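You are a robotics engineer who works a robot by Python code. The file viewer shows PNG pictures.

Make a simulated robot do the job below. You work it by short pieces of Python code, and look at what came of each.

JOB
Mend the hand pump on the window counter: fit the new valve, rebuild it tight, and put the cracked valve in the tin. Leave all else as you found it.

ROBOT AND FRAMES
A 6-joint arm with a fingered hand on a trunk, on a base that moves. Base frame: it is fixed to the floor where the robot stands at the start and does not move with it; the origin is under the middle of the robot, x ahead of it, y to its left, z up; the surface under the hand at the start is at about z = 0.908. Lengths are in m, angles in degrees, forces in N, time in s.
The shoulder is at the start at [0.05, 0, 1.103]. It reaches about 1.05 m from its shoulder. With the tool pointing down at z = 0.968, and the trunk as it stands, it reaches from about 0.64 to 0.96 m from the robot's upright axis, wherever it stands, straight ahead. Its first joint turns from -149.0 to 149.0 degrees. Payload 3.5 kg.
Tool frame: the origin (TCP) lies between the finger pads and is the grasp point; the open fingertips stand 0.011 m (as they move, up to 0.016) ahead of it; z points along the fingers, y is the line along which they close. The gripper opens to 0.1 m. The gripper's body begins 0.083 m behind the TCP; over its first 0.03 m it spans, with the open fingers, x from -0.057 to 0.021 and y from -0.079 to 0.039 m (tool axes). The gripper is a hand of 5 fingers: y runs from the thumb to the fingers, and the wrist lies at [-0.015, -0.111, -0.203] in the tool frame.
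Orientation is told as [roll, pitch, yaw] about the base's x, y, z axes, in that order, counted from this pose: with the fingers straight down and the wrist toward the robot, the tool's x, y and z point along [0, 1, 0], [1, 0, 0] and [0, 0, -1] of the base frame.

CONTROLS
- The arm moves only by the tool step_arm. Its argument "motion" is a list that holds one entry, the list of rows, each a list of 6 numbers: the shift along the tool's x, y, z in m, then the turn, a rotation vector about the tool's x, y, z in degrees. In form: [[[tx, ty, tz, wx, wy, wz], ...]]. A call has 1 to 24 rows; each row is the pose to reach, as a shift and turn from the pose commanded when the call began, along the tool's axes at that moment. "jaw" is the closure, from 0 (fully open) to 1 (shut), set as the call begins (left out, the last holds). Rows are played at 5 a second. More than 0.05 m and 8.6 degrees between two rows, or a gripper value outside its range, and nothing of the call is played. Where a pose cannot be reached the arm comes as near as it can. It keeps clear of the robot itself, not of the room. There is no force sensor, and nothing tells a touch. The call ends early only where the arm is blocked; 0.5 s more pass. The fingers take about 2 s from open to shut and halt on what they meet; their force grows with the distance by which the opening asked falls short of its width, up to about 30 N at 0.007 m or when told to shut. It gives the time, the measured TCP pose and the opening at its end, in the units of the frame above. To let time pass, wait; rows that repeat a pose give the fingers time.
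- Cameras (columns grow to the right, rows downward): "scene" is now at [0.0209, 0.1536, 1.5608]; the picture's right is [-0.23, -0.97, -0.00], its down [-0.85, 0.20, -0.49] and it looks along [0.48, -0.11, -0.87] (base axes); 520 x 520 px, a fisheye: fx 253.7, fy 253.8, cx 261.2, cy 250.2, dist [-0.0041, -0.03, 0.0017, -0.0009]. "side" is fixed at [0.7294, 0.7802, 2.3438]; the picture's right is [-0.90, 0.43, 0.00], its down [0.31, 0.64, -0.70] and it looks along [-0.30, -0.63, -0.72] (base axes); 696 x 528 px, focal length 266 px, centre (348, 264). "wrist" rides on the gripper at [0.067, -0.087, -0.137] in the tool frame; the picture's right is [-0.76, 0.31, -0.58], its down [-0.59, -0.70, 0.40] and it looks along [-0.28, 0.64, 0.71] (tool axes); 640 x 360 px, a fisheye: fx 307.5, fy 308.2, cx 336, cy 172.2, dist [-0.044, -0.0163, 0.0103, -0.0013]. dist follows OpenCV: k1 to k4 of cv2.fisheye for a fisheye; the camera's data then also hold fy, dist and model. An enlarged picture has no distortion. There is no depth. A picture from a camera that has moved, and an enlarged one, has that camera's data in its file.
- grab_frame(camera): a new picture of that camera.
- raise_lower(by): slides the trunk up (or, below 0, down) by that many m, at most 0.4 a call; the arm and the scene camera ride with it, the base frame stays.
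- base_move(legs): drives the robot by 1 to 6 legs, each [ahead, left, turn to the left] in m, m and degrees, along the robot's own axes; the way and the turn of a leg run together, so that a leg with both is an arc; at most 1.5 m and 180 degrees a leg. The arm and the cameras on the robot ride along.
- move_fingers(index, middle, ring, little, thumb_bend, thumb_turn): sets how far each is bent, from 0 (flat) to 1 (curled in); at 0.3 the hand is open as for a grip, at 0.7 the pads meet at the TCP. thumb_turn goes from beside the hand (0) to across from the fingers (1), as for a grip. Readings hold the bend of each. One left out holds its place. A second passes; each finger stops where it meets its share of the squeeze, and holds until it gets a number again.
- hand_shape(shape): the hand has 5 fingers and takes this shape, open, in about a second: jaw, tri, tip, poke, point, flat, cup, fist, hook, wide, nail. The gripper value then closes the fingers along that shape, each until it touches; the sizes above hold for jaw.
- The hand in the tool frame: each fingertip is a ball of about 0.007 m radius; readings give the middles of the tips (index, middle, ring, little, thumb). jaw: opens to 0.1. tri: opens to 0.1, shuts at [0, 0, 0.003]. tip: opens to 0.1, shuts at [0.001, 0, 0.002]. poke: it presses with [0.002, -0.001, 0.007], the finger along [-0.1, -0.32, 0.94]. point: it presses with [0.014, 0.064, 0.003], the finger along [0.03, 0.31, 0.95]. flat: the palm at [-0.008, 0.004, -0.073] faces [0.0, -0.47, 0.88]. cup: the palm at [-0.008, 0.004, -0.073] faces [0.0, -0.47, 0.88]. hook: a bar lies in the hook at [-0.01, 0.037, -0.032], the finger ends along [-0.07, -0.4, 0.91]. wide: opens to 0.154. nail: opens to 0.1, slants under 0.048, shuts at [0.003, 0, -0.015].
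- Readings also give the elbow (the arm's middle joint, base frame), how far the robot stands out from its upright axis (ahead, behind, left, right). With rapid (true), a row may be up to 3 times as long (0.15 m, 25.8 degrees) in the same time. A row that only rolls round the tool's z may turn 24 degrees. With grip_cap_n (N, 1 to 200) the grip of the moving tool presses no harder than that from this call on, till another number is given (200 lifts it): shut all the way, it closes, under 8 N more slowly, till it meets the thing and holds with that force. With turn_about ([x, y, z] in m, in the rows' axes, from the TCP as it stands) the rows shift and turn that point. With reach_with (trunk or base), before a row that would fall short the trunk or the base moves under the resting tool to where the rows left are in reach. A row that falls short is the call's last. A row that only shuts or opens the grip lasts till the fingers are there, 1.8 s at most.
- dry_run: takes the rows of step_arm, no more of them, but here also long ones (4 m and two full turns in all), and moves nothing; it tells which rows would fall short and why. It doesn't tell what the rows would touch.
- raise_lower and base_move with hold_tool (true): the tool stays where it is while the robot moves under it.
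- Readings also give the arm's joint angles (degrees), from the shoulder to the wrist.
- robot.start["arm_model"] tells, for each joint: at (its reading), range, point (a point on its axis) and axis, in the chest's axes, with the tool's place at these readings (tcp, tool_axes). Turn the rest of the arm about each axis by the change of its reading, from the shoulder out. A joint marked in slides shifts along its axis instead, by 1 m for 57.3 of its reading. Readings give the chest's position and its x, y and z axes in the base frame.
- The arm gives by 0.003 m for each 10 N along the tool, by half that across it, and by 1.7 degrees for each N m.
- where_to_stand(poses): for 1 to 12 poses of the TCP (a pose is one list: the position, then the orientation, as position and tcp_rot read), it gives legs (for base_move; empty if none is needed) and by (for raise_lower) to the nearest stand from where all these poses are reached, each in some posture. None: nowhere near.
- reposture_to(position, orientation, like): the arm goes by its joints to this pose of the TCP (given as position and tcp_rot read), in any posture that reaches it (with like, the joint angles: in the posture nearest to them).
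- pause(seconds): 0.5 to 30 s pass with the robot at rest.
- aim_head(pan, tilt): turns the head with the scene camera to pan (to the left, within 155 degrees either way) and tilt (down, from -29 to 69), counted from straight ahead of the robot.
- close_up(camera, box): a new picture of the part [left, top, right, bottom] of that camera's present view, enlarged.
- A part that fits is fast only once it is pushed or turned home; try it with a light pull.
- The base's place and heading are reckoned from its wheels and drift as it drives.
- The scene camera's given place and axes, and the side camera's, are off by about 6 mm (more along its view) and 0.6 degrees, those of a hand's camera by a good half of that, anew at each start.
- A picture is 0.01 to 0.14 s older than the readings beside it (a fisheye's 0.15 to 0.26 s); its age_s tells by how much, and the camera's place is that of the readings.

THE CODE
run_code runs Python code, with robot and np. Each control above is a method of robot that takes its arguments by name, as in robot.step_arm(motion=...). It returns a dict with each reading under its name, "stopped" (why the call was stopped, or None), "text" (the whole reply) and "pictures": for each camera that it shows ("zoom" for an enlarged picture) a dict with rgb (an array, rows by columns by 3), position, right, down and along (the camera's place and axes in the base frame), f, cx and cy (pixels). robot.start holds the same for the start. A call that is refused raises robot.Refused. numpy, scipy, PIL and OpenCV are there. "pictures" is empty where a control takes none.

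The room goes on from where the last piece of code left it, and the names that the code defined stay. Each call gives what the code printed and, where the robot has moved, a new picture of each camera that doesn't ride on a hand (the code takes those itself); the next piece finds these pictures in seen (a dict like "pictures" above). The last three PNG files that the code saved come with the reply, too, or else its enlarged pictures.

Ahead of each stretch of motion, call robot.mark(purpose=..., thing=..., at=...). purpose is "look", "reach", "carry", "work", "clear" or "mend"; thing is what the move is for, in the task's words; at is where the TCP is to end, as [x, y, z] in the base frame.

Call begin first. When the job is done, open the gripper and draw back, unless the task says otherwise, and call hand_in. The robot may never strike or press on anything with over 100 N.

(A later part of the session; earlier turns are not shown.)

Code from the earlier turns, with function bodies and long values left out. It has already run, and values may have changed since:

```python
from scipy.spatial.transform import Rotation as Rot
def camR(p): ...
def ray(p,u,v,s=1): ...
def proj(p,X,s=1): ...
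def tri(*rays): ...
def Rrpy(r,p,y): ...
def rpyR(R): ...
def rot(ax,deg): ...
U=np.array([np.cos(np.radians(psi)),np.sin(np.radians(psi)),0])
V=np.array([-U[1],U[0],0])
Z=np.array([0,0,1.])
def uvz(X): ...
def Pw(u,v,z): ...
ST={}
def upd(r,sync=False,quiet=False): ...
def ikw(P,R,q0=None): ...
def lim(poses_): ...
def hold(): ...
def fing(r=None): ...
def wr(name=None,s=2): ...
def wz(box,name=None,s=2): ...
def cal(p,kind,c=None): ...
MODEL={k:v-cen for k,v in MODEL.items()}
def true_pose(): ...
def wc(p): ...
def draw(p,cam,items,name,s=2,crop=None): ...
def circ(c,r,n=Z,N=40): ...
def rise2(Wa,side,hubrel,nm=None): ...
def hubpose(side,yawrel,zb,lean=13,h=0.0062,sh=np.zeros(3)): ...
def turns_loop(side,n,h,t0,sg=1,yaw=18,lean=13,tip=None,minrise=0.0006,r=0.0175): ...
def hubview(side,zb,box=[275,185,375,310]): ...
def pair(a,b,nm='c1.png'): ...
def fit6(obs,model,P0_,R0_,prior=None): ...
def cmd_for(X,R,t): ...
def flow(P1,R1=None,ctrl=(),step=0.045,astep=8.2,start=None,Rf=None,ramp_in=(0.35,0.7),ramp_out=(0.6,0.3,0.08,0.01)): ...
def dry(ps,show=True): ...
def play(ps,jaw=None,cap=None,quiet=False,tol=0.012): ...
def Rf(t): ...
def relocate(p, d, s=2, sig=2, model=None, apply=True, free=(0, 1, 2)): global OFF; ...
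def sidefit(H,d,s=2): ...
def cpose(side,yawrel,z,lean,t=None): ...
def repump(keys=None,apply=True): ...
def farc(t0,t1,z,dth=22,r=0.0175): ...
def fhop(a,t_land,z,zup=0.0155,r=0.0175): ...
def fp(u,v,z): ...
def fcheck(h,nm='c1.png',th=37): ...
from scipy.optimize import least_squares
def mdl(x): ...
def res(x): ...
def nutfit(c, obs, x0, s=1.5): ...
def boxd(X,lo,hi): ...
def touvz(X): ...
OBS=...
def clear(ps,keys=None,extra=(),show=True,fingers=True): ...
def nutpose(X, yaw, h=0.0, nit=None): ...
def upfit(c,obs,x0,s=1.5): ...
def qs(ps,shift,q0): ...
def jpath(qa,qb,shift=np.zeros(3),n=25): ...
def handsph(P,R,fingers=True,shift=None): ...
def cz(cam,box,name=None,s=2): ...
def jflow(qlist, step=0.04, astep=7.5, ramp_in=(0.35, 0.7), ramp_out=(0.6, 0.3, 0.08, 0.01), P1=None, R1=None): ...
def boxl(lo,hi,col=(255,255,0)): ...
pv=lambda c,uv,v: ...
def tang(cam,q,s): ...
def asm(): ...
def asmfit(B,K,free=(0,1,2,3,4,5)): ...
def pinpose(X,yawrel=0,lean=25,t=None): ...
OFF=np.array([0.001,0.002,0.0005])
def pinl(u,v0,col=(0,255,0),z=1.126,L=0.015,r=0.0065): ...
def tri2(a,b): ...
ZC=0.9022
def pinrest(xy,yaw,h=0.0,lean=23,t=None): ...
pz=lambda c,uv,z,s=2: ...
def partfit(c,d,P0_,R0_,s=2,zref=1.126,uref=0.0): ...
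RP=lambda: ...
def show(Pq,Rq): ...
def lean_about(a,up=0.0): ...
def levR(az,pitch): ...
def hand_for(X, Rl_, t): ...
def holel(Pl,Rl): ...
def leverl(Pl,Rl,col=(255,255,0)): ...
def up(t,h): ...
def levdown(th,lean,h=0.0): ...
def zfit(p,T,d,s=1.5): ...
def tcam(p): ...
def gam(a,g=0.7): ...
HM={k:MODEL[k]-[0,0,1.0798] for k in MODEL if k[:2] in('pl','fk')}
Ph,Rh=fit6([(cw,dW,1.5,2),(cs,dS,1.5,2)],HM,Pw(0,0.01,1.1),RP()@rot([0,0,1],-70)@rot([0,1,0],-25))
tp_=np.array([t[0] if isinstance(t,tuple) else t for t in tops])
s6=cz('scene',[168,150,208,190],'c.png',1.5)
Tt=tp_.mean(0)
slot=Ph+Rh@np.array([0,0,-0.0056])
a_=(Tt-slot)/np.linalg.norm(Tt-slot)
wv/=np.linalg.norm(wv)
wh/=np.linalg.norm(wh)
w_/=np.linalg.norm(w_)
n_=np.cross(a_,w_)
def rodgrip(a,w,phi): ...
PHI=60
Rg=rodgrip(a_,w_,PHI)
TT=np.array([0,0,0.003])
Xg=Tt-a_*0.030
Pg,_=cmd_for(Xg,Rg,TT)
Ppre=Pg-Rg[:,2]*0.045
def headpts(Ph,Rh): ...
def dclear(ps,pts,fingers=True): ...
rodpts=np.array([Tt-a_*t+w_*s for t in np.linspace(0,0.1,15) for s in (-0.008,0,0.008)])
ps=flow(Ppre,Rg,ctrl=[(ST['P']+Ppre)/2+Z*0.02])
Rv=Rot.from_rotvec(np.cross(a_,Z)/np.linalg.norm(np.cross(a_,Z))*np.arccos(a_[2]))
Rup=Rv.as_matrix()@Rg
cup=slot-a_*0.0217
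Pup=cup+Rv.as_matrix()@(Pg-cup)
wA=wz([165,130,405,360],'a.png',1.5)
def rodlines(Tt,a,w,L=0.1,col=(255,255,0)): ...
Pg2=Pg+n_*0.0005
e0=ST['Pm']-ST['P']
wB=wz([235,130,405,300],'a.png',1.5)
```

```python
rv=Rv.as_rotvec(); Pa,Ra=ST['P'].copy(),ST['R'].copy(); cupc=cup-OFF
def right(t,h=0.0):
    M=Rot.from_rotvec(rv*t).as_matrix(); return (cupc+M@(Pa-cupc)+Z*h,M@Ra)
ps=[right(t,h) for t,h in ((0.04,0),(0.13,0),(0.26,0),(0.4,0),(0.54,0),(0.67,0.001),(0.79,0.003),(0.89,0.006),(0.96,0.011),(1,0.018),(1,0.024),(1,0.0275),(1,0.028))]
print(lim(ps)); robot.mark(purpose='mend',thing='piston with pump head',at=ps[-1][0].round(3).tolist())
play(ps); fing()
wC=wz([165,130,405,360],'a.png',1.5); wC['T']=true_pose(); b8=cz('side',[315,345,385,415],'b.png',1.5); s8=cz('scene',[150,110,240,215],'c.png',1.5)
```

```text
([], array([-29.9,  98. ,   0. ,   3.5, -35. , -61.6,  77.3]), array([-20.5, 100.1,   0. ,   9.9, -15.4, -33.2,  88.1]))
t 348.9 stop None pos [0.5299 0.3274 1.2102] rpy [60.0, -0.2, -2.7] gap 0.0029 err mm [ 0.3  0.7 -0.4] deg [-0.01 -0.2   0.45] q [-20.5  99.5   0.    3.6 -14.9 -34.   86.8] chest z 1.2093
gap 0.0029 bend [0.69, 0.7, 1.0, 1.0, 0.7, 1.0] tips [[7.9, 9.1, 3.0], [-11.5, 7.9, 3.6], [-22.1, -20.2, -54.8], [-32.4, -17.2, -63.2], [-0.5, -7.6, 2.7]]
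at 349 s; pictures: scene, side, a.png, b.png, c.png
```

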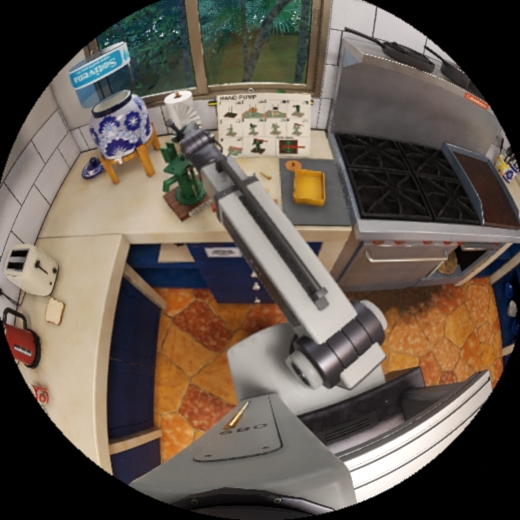

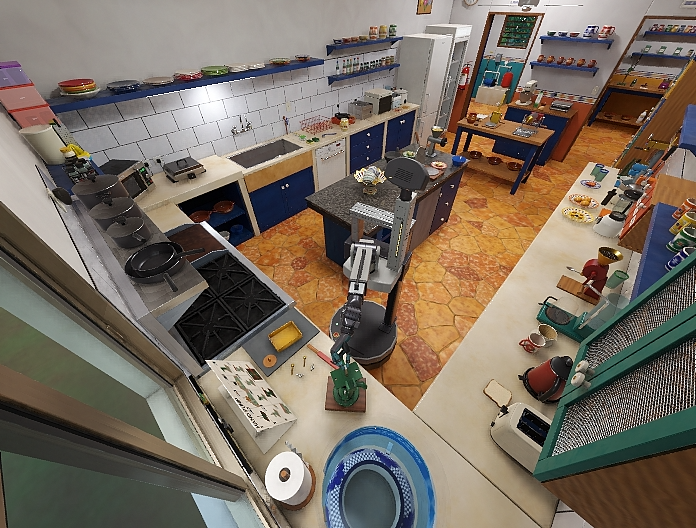

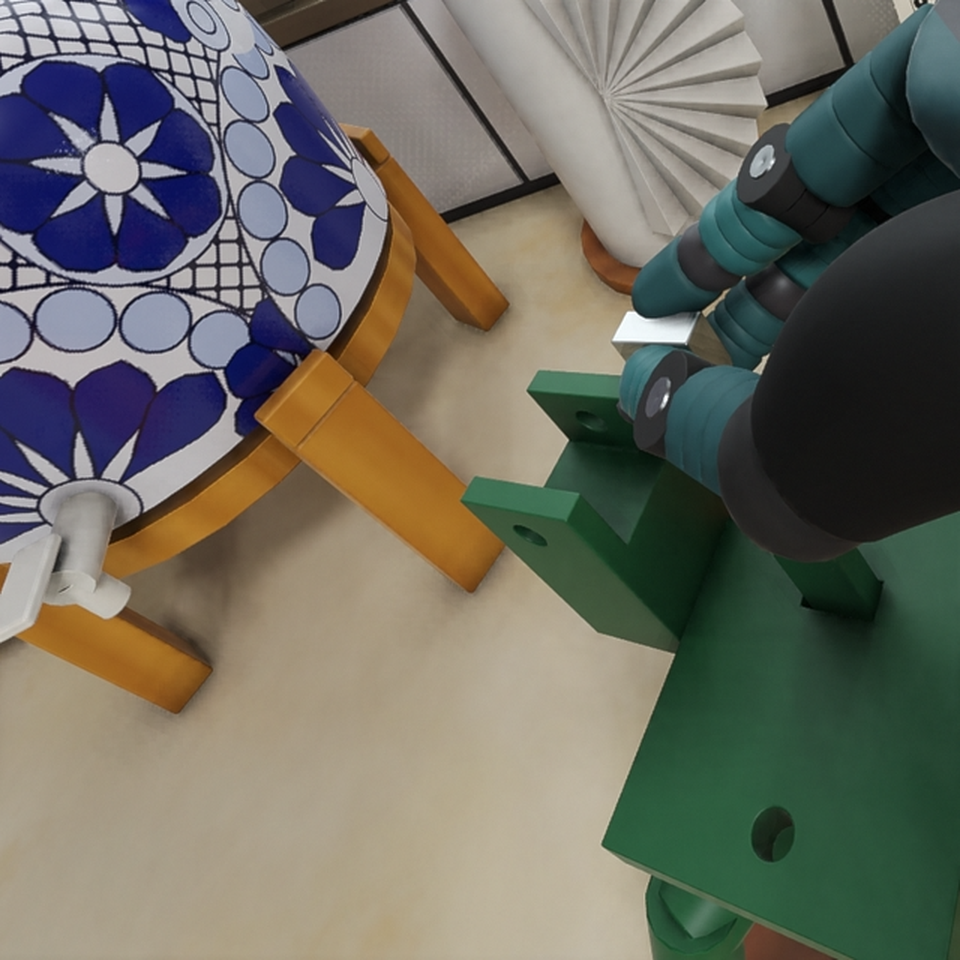

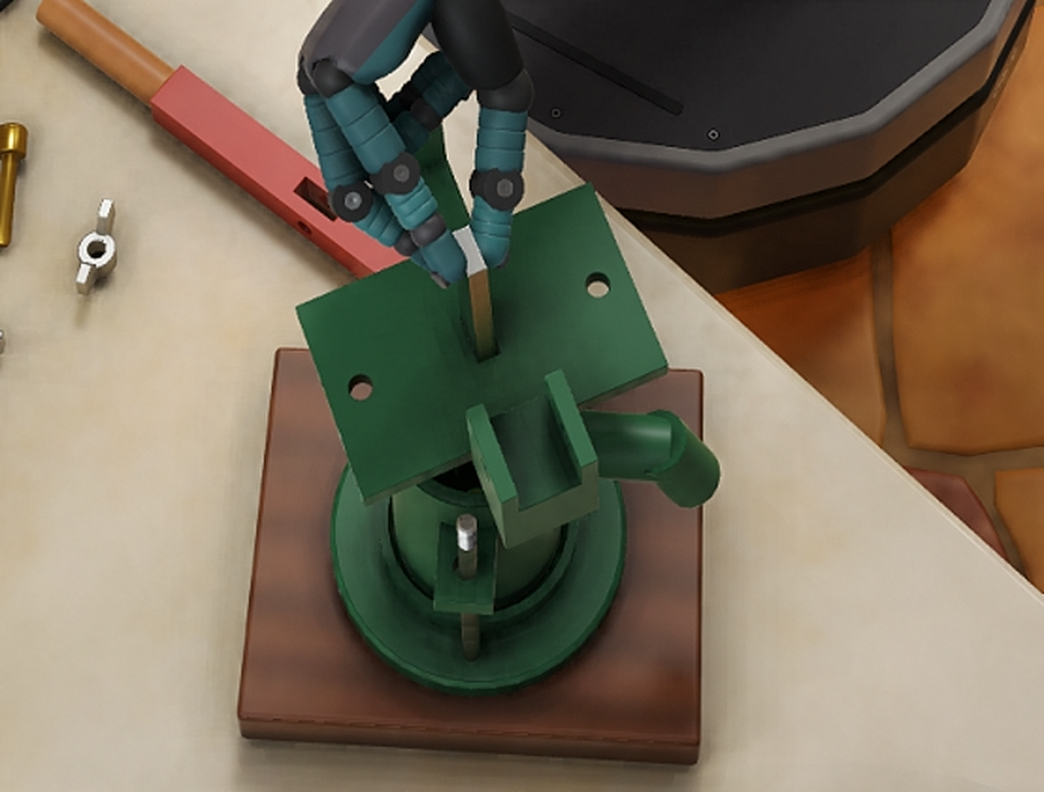

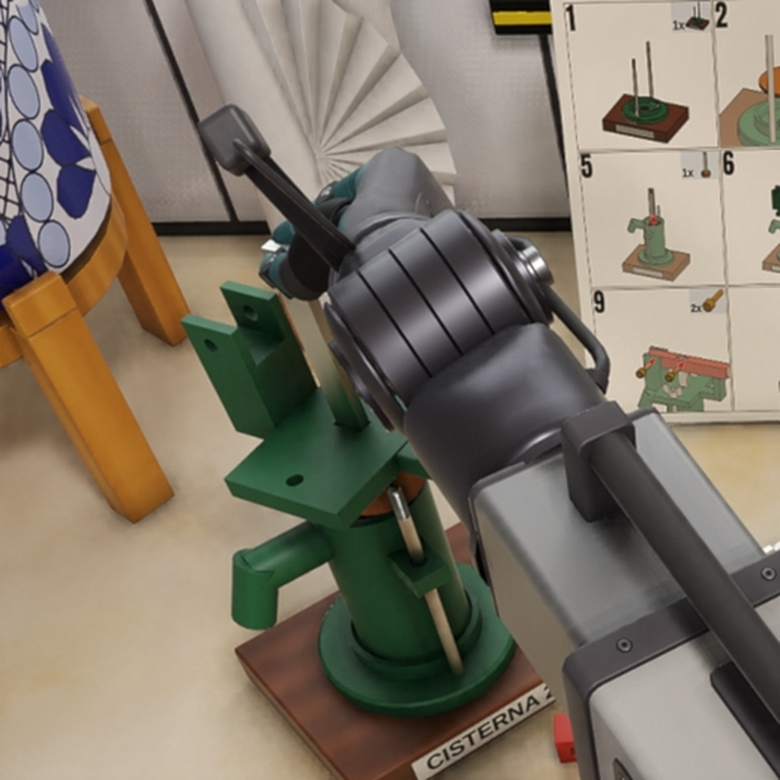

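```python
dW={'pl_pn':(602,848),'hole_n':(773,833),'fk_pn':(461,502),'fk_pni':(474,477),'fk_hn':(568,519),'fk_hni':(581,494),'fk_pfi':(527,391),'fk_pf':(539,369)}
dS={'pl_hf':(297,307),'pl_hn':(592,183),'pl_pn':(668,366),'pl_pf':(364,499),'hole_f':(360,387),'hole_n':(597,285)}
cw=wc(wC); cs=cal(b8,'side')
Ph2,Rh2=fit6([(cw,dW,1.5,2),(cs,dS,1.5,2)],HM,Pw(0,0,1.1),RP()@rot([0,0,1],-65)); show(Ph2,Rh2)
print((RP().T@Rh2).round(3))
tops2=np.array([tri(ray(cw,*a,1.5),ray(cs,*b,1.5))[0] for a,b in [((612,339),(487,266)),((627,311),(471,275)),((687,345),(468,226))]])
print([(uvz(t)*1000).round(1) for t in tops2]); P,R=true_pose(); print(((tops2-P)@R*1000).round(1)); print(((tops2-Ph2)@Rh2*1000).round(1))
for t in ST['r']['fingertips']: print((uvz(P+R@np.array(t))*1000).round(1))
wD=wz([285,165,375,255],'a.png',1.5); s9=cz('scene',[172,155,212,195],'c.png',1.5);  b9=cz('side',[333,358,358,383],'b.png',1.5)
```

```text
rms 1.37
uvz [   0.3  -14.3 1115.1] rot about u,v,z [ -7.17  -0.91 -65.91]
[[ 0.409  0.911  0.052]
 [-0.909  0.402  0.107]
 [ 0.077 -0.091  0.993]]
[array([  -4.7,    0.8, 1219.2]), array([   1.4,    4.1, 1218.3]), array([   2.7,  -14.2, 1219. ])]
[[13.8 -5.4  4.8]
 [13.2  1.6  5.6]
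 [ 5.3 -5.1 -9.5]]
[[ -7.8  -8.  104.7]
 [ -8.4  -1.  104.5]
 [  8.8  -7.2 103.3]]
[  10.3    2.9 1215.1]
[  13.2   -5.9 1198. ]
[  11.8  -68.4 1218.1]
[  19.8  -78.4 1213.4]
[  -2.8   -8.3 1207.9]
at 349 s; pictures: a.png, c.png, b.png
```

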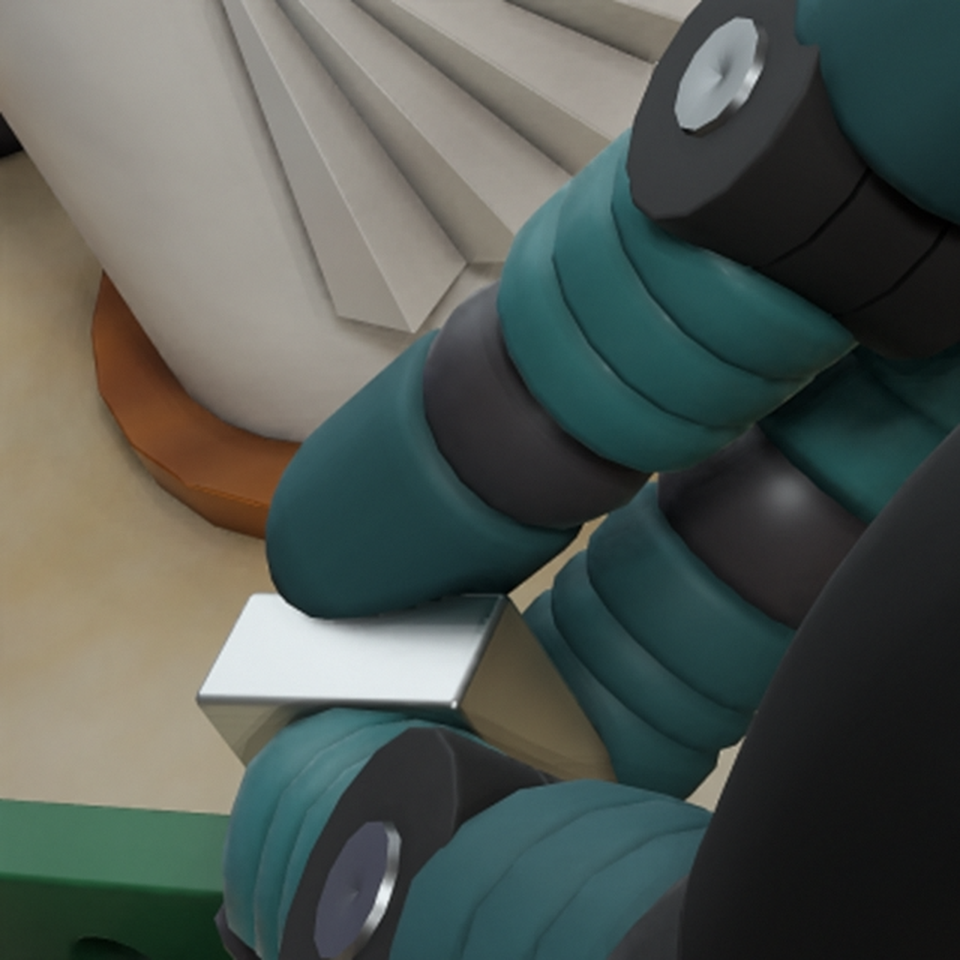

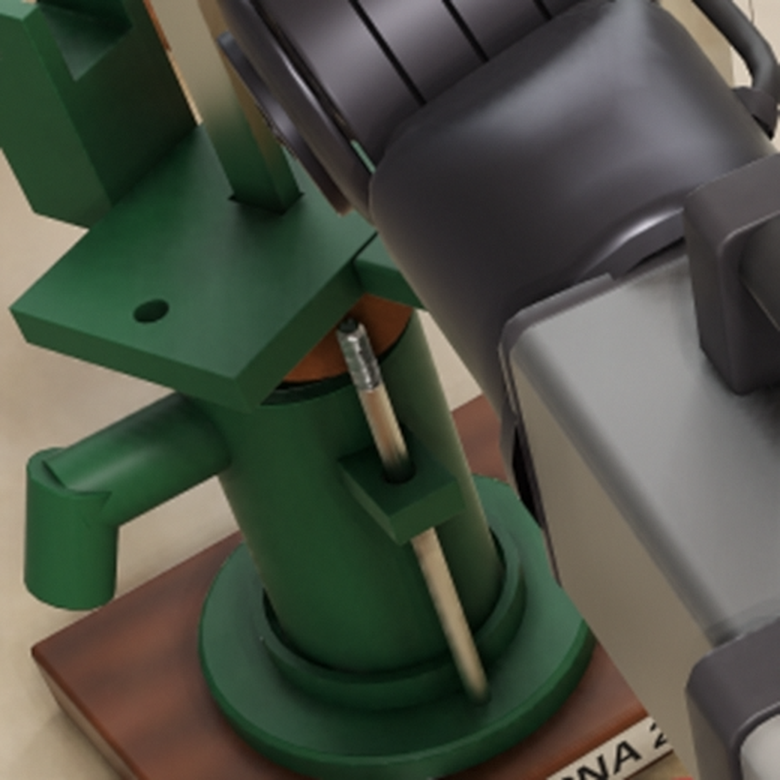

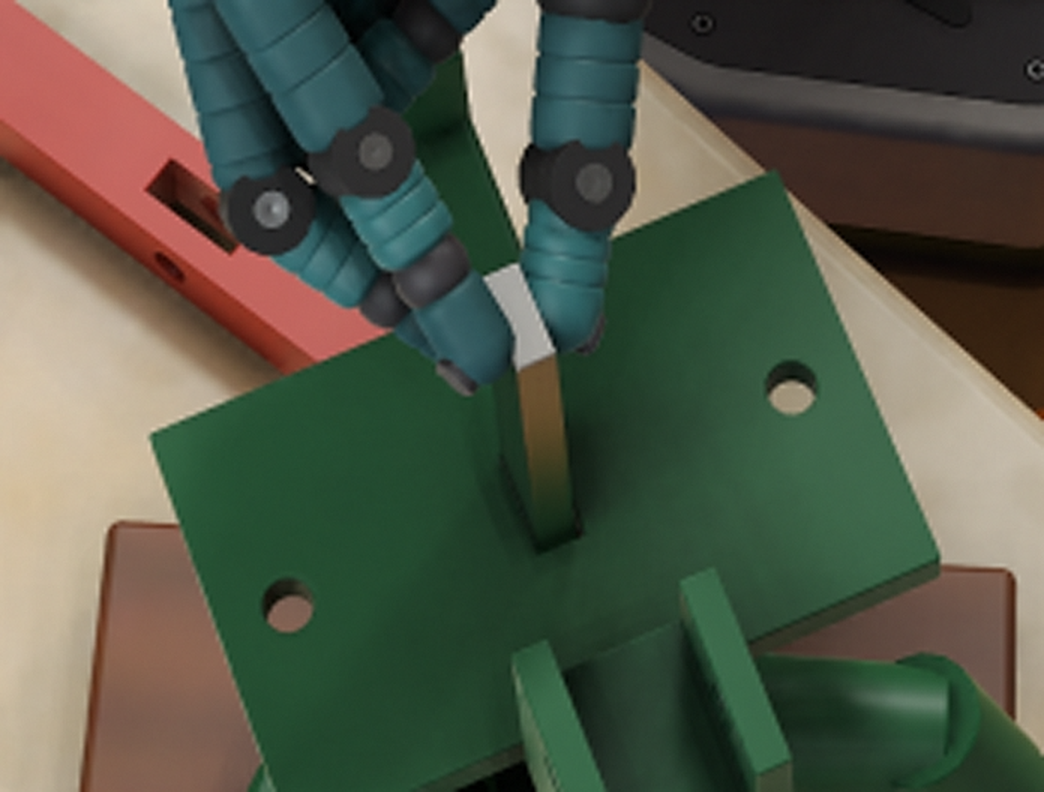

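```python
def align(p,d,s=1.5,kind='scene'):
    c=cal(p,kind); X=np.array([Pw(*MODEL[k]) for k in d]); uv=np.array(list(d.values()),float)
    def mk(x):
        q=dict(c); R=camR(c)@Rot.from_rotvec([x[0],x[1],0]).as_matrix(); q['right'],q['down'],q['along']=R.T; return q
    sol=least_squares(lambda x:(proj(mk(x),X,s)-uv).ravel(),[0,0.]); print('align',sol.fun.round(1)); return mk(sol.x)
c9=align(s9,{'base_pf':(31,651),'rodn':(349,324)})
T2=Pw(0.002,-0.005,1.2187); sl2=Ph2+Rh2@np.array([0,0,-0.0056]); a2=(T2-sl2)/np.linalg.norm(T2-sl2)
draw(s9,c9,[(circ(Pw(0,0,1.0685),0.036),(255,255,0))]+[(circ(T2-a2*L,0.028,a2),col) for L,col in ((0.14,(255,0,255)),(0.15,(0,255,255)))],'a.png',1.5)
c6=align(s6,{'base_pf':(89,719),'rodn':(406,397),'rodf':(219,209),'base_hf':(581,445)} if False else {'base_pf':(89,719),'rodn':(406,397),'rodf':(219,209)})
draw(s6,c6,[(circ(Pw(0,0,1.0685),0.036),(255,255,0))]+[(circ(Tt-a_*L,0.028,a_),col) for L,col in ((0.12,(255,0,0)),(0.14,(255,0,255)),(0.15,(0,255,255)))],'b.png',1.5)
```

```text
align [ 2.3 -3.1 -2.5  2.9]
align [ 3.1 -1.1 -1.8 -0.4 -1.5  1.5]
at 349 s; pictures: a.png, b.png
```

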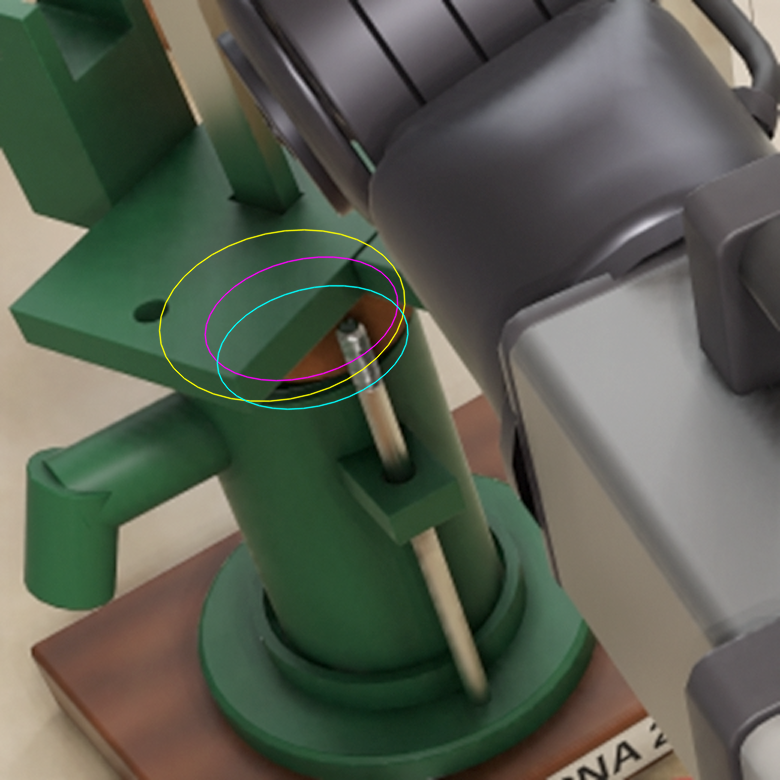

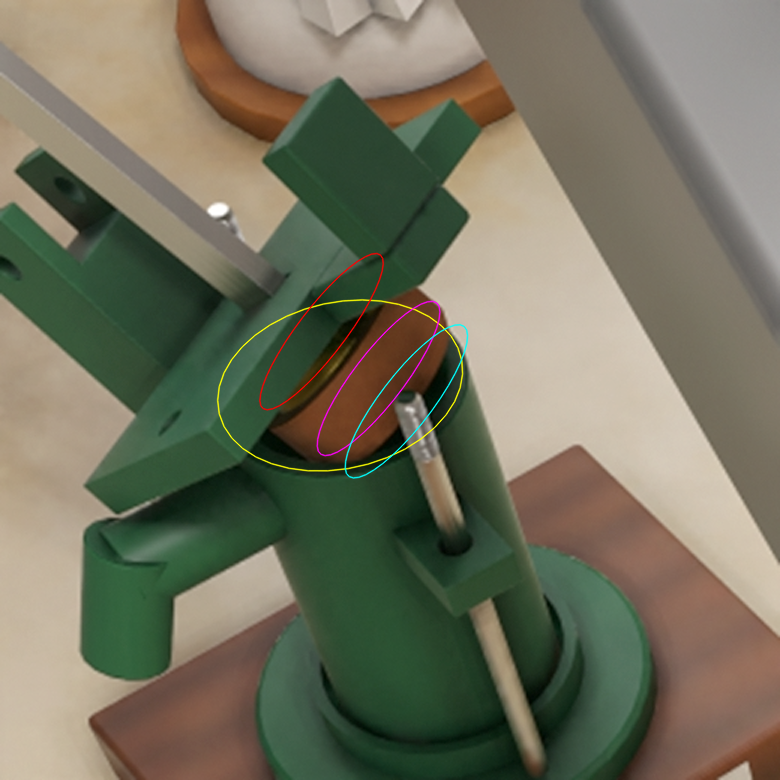

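```python
Pa,Ra=ST['P'].copy(),ST['R'].copy()
cupb=T2-a2*0.142; PARKH=np.array([0.715,0.268,ZC])
D_=PARKH+Z*0.004-cupb; print(uvz(cupb),D_)
wp=[Pa+Z*0.004+V*0.001,Pa+Z*0.011+U*0.004+V*0.003]
main=flow(Pa+D_,Ra,ctrl=[Pa+Z*0.02+U*0.09+V*0.02,Pa+Z*0.04+D_*[1,1,0],Pa+D_*[1,1,0.5]],start=(wp[-1],Ra),step=0.032,ramp_in=(0.4,0.7),ramp_out=(0.8,0.55,0.3,0.12,0.03))
ps=[(p,Ra) for p in wp]+main
print(len(ps),lim(ps))
HP=headpts(Ph2,Rh2); cupp=np.r_[circ(cupb,0.029,a2),circ(cupb+a2*0.014,0.029,a2)]
pts=np.r_[HP,cupp]; mins=[]
for P,R in ps:
    Q=touvz(pts+(P-Pa)); dd={k:boxd(Q,*OBS[k]).min() for k in ('rodn','rodf','board','lug')}
    dd['barrel']=np.hypot(np.maximum(np.hypot(Q[:,0],Q[:,1])-0.036,0),np.maximum(Q[:,2]-1.0685,0)).min()
    mins.append((round(min(dd.values())*1000),min(dd,key=dd.get)))
print(mins); o=clear(ps,keys=['rodn','rodf','barrel','board'])
if min(m[0] for m in mins[2:])>=4:
    robot.mark(purpose='carry',thing='piston with pump head',at=ps[-1][0].round(3).tolist())
    play(ps,cap=24); fing()
    wC=wz([165,130,405,360],'a.png',1.5); wC['T']=true_pose(); b8=cz('side',[280,345,360,415],'b.png',1.5); s8=cz('scene',[170,130,270,230],'c.png',1.5)
```

```text
[-0.0006 -0.0179  1.0773] [ 0.1944 -0.0544 -0.1711]
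17 ([], array([-20.5,  82.6,   0. ,   3.6, -15.2, -35.2,  43.5]), array([ -2.9, 100.8,   0. ,   8.9,  25.2, -18. ,  87.3]))
[(2, 'rodn'), (4, 'rodn'), (8, 'rodn'), (15, 'rodf'), (23, 'rodf'), (40, 'barrel'), (50, 'barrel'), (55, 'barrel'), (66, 'barrel'), (78, 'barrel'), (86, 'barrel'), (64, 'board'), (42, 'board'), (28, 'board'), (23, 'board'), (22, 'board'), (21, 'board')]
{}
t 353.3 stop None pos [0.723  0.2717 1.0389] rpy [60.2, -0.1, -2.8] gap 0.0001 err mm [-1.  -0.6 -0.6] deg [ 0.19 -0.11  0.35] q [ -3.   82.5   0.    9.   26.2 -17.9  42.4] chest z 1.2093
gap 0.0001 bend [0.72, 0.77, 1.0, 1.0, 0.74, 1.0] tips [[7.1, 1.7, 0.4], [-10.4, -8.2, -3.1], [-22.4, -18.8, -55.0], [-32.1, -17.0, -61.8], [-0.4, 7.7, -2.7]]
at 353 s; pictures: scene, side, a.png, b.png, c.png
```

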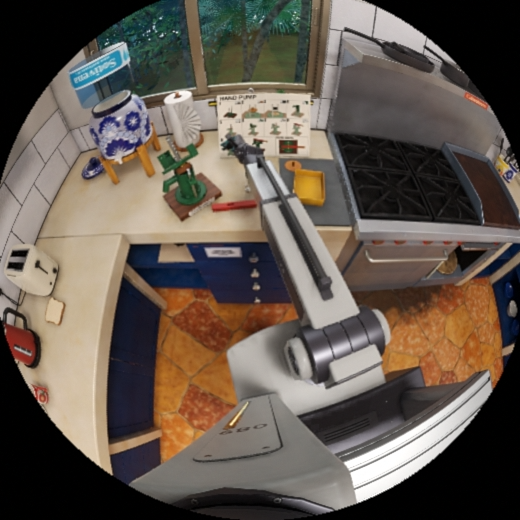

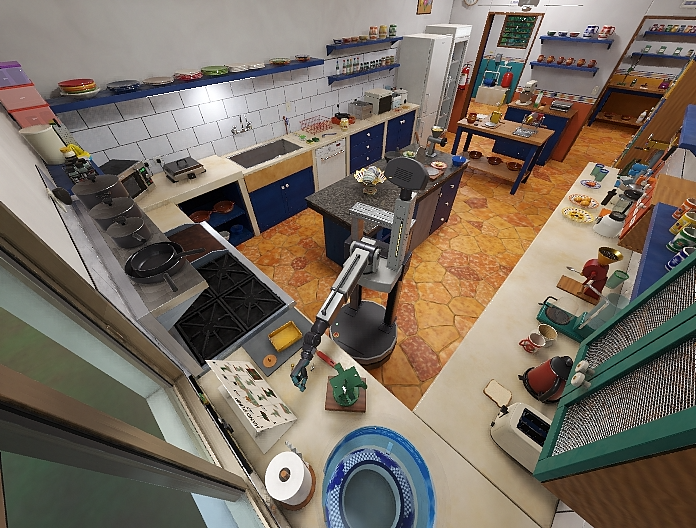

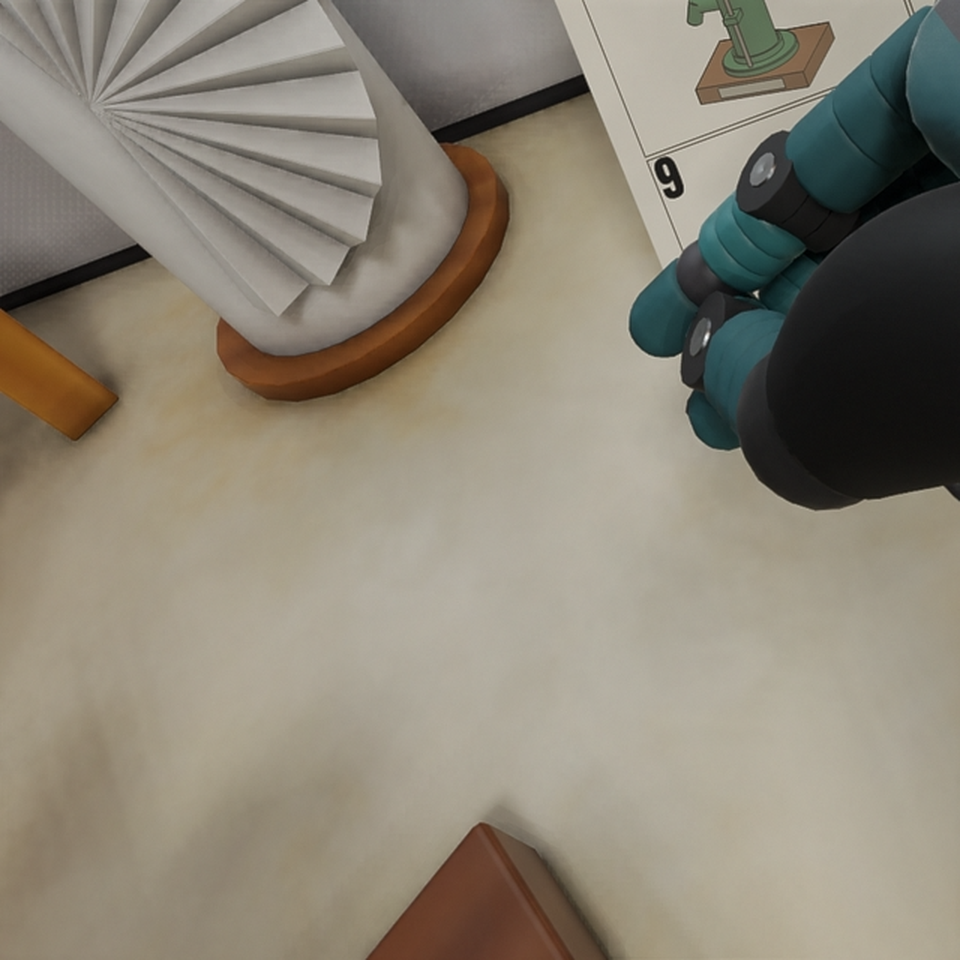

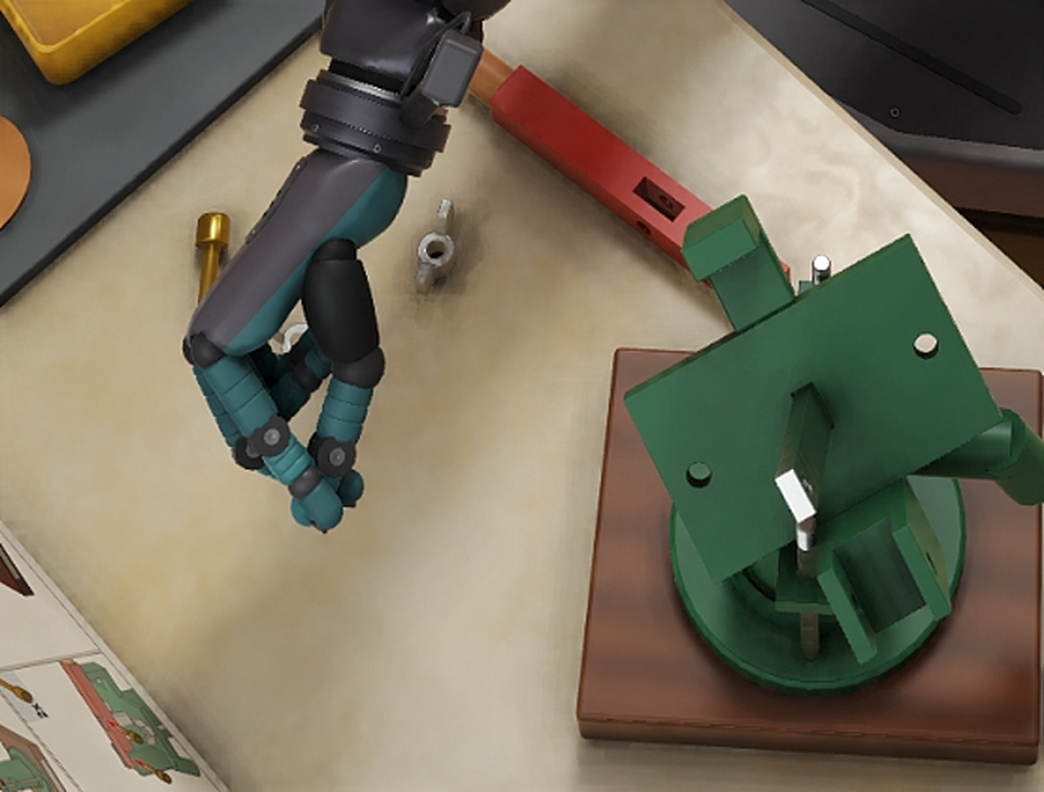

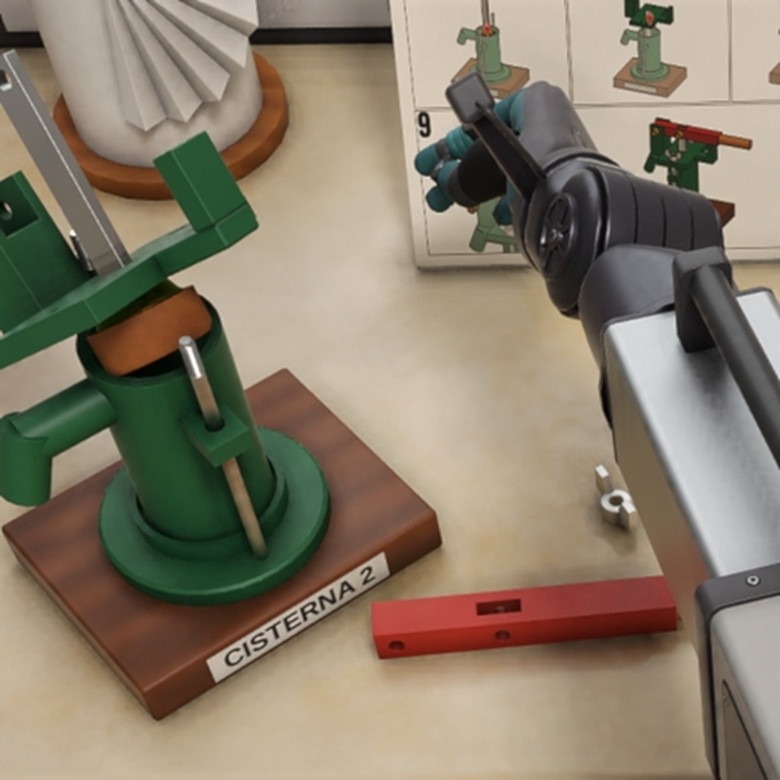

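```python
s9=cz('scene',[152,125,222,195],'c.png',1.5); b9=cz('side',[325,355,375,405],'b.png',1.5); w9=wr('a.png',1.5)
```

```text
at 353 s; pictures: c.png, b.png, a.png
```

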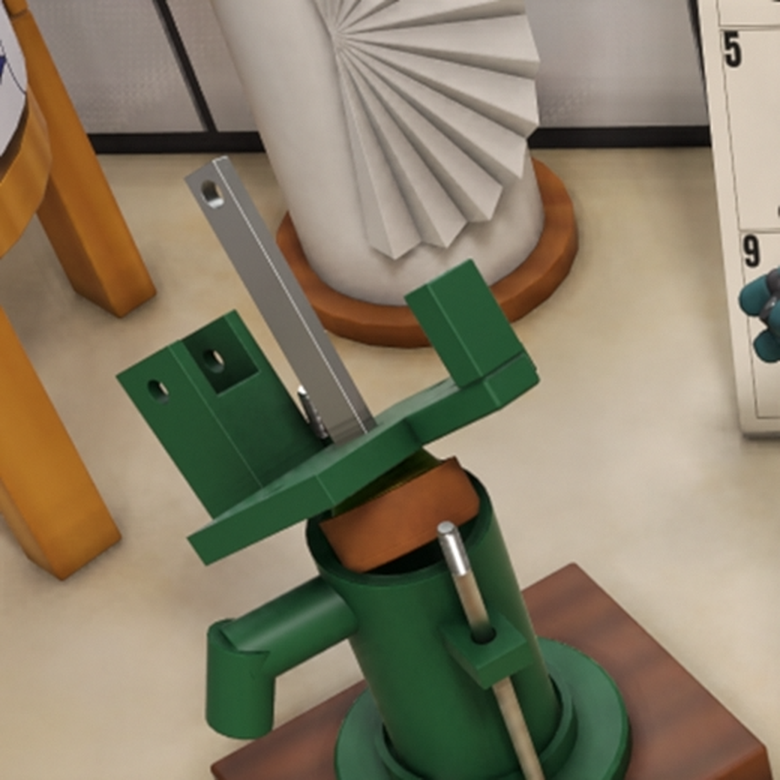

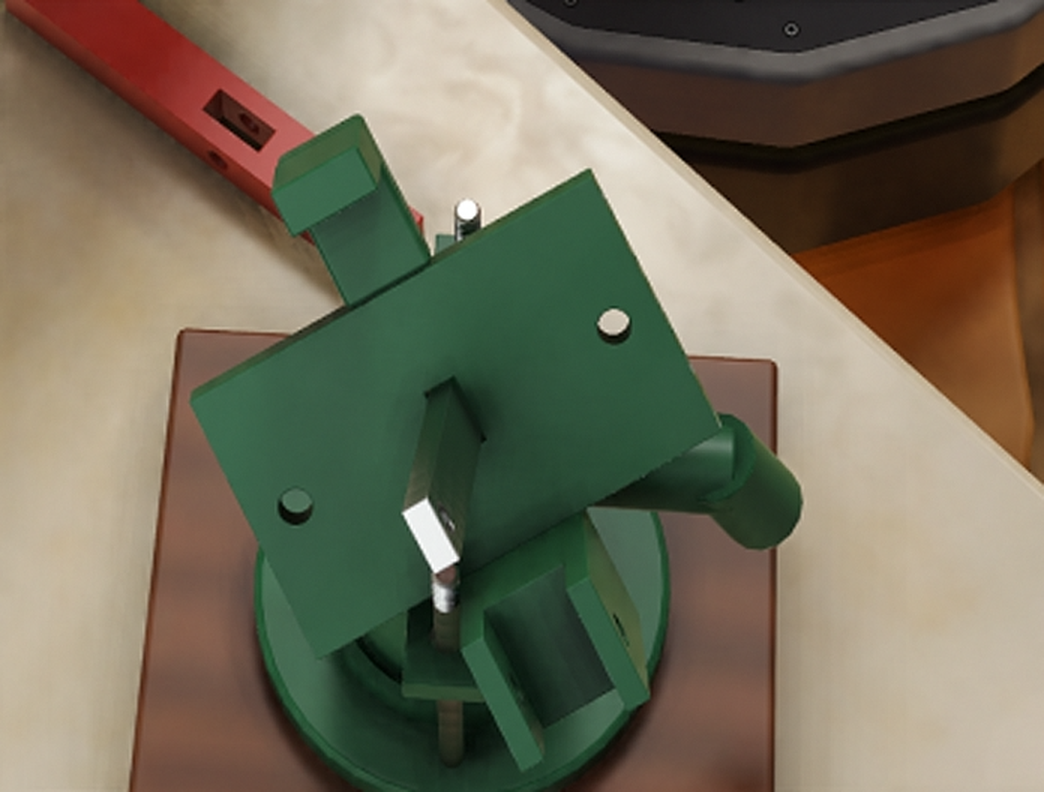

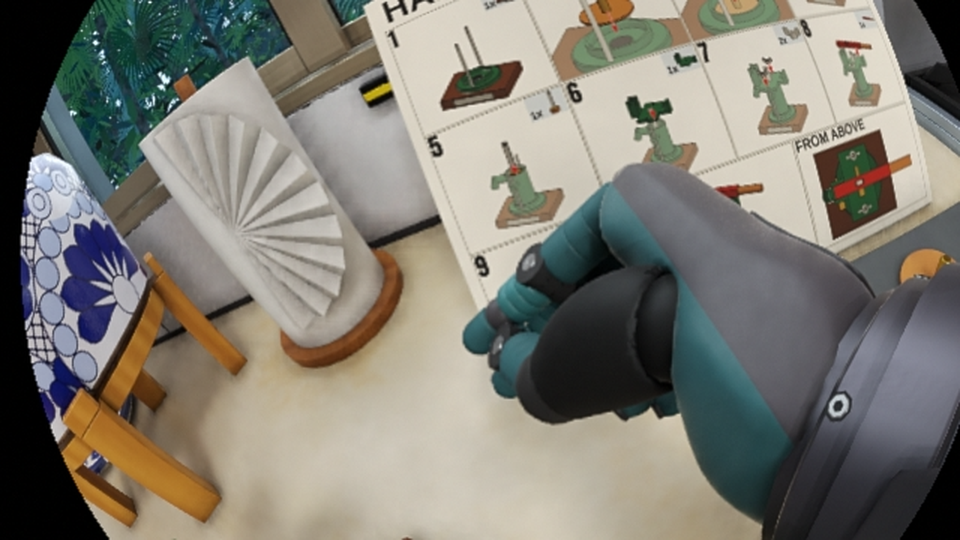

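```python
c9=align(s9,{'rodn':(446,528),'base_hf':(573,562),'base_pf':(213,768)}); cs=align(b9,{'rodn':(467,210),'base_hn':(180,330),'base_pn':(775,362)},kind='side')
dC={'pl_pn':(188,538),'plb_pn':(206,564),'pl_hn':(320,477),'plb_hn':(333,506),'fk_pn':(116,376),'fk_hf':(235,309)}
dS={'pl_hf':(192,403),'pl_hn':(592,173),'pl_pn':(722,428),'pl_pf':(320,659),'hole_f':(296,506),'hole_n':(614,325)}
Ph,Rh=fit6([(c9,dC,1.5,2),(cs,dS,1.5,2)],HM,Pw(0,0.01,1.1),RP()@rot([0,0,1],-60)@rot([0,1,0],-25)); show(Ph,Rh); print((RP().T@Rh).round(3))
RM={'pn':np.array([-0.0088,-0.0036,0]),'pf':np.array([-0.0088,0.0036,0]),'hf':np.array([0.0088,0.0036,0]),'hn':np.array([0.0088,-0.0036,0]),'holen':np.array([0,-0.0036,-0.0092]),'holef':np.array([0,0.0036,-0.0092])}
Tt,Rr=fit6([(c9,{'pn':(185,177),'hn':(212,158),'hf':(227,156),'holen':(211,192)},1.5,2),(cs,{'hf':(403,513),'hn':(426,498),'pn':(459,558),'pf':(438,572)},1.5,2)],RM,Ph+Rh[:,2]*0.102,Rh,prior=np.array([1,1,1,.05,.05,.05])); show(Tt,Rr); print((Rh.T@(Tt-Ph)*1000).round(1))
slot=Ph+Rh@np.array([0,0,-0.0056]); a_=(Tt-slot)/np.linalg.norm(Tt-slot)
w_=Rh[:,0]+Rr[:,0]; w_-=a_*(w_@a_); w_/=np.linalg.norm(w_); n_=np.cross(a_,w_); print((RP().T@a_).round(3),np.degrees(np.arccos(a_[2])))
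PHI=75; Rg=rodgrip(a_,w_,PHI); print(rpyR(Rg))
TI=np.array([0.0082,0,0.003])
Pg,_=cmd_for(Tt-a_*0.0112-w_*0.0005,Rg,TI); Ppre=Pg-Rg[:,2]*0.045
Rv=Rot.from_rotvec(np.cross(a_,Z)/np.linalg.norm(np.cross(a_,Z))*np.arccos(a_[2])); Rup=Rv.as_matrix()@Rg; cup=Tt-a_*0.135; Pup=cup+Rv.as_matrix()@(Pg-cup); print('cup',uvz(cup),rpyR(Rup))
ps=flow(Ppre,Rg,ctrl=[ST['P']+[0,-0.01,0.2],Ppre+[0.1,-0.04,0.06]])
print(len(ps),lim(ps+[(Pg,Rg),(Pup,Rup)])); print(dclear(ps+[(Pg,Rg)],headpts(Ph,Rh),0.03))
rodpts=np.array([Tt-a_*t+w_*s for t in np.linspace(0,0.1,15) for s in (-0.008,0,0.008)]); print(dclear(ps,rodpts,0.05)); clear(ps,keys=['rodn','rodf','barrel','board'])
print(ikw(Pg,Rg).round(1),ikw(Pup,Rup).round(1), ikw(np.array([0.715,0.268,1.03]),Rup).round(1))
draw(s9,c9,rodlines(Tt,a_,w_)+[(circ(Tt-a_*L,0.029,a_),(255,0,255)) for L in (0.128,0.142)],'a.png',1.5)
```

```text
align [-2.   0.7  2.3  0.3 -0.2 -1.1]
align [ 1.1 -1.   0.3  1.8 -1.3 -0.8]
rms 0.76
uvz [  -0.2   10.  1101.3] rot about u,v,z [-31.23 -20.52 -56.5 ]
[[ 0.511  0.859 -0.042]
 [-0.685  0.436  0.584]
 [ 0.519 -0.27   0.811]]
rms 0.78
uvz [   1.5   72.3 1182.9] rot about u,v,z [-33.56 -18.61 -54.5 ]
[  0.5   6.6 102.5]
[0.013 0.606 0.796] 37.277273930089486
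[42.4505 19.2673 -2.4568]
cup [-0.0003 -0.0094  1.0755] [75.      0.      3.2171]
12 ([], array([-18.8,  84.1,   0. ,   2.2,  -0.5, -63.2,  45.9]), array([ -2.8, 105. ,   0. ,  10.9,  22.9, -14.5,  77.1]))
[(85, 1), (92, 20), (88, 20), (97, 20), (100, 20), (90, 20), (77, 20), (57, 17), (36, 17), (27, 17), (24, 17), (24, 17), (19, 6)]
[(154, 20), (145, 20), (139, 20), (134, 20), (124, 20), (105, 20), (80, 20), (59, 20), (54, 20), (54, 20), (54, 20), (54, 20)]
{}
[-18.8 101.2   0.   10.9  -0.5 -60.2  77.1] [-17.   92.1   0.    2.2  13.9 -14.5  66.6] [  0.2  77.1   0.    9.   90.4 -20.2 -14. ]
at 353 s; pictures: a.png
```

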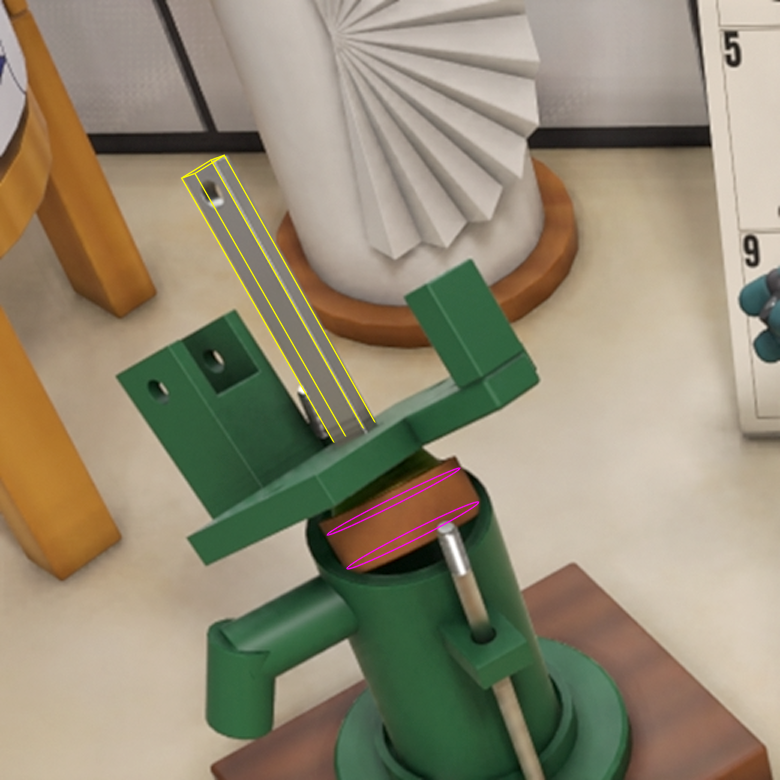

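```python
PHI=70; Rg=rodgrip(a_,w_,PHI)
Pg,_=cmd_for(Tt-a_*0.0112-w_*0.0007,Rg,TI); Ppre=Pg-Rg[:,2]*0.04
ps=flow(Ppre,Rg,ctrl=[ST['P']+[0,-0.01,0.2],Ppre+[0.1,-0.04,0.06]])
print(lim(ps),dclear(ps+[(Pg,Rg)],headpts(Ph,Rh),0.03))
robot.mark(purpose='mend',thing='piston with pump head',at=Pg.round(3).tolist())
play(ps,jaw=0.62,cap=200); fing()
wA=wz([185,130,405,350],'a.png',1.5); wA['T']=true_pose()
draw(wA,wc(wA),rodlines(Tt,a_,w_),'c.png',1.5)
```

```text
([], array([-17.1,  84.1,   0. ,   8.8,  -0.5, -67.6,  46. ]), array([ -2.8, 105.5,   0. ,  11.5,  22.7, -20.1,  72.8])) [(85, 1), (92, 20), (88, 20), (97, 20), (100, 20), (90, 20), (78, 20), (59, 17), (40, 17), (31, 17), (28, 17), (28, 17), (25, 18)]
t 356.0 stop None pos [0.5684 0.3609 1.201 ] rpy [37.4, 19.2, -2.1] gap 0.0366 err mm [-0.8  1.2 -1. ] deg [-0.05 -0.07  0.37] q [-17.3 104.6   0.   11.5  -0.4 -67.4  72.6] chest z 1.2093
gap 0.0366 bend [0.55, 0.55, 0.93, 0.96, 0.55, 1.0] tips [[8.4, 25.2, 3.2], [-8.0, 25.6, 3.3], [-22.4, -15.8, -41.0], [-33.1, -15.2, -49.1], [-0.3, -27.5, 2.9]]
at 356 s; pictures: scene, side, a.png, c.png
```

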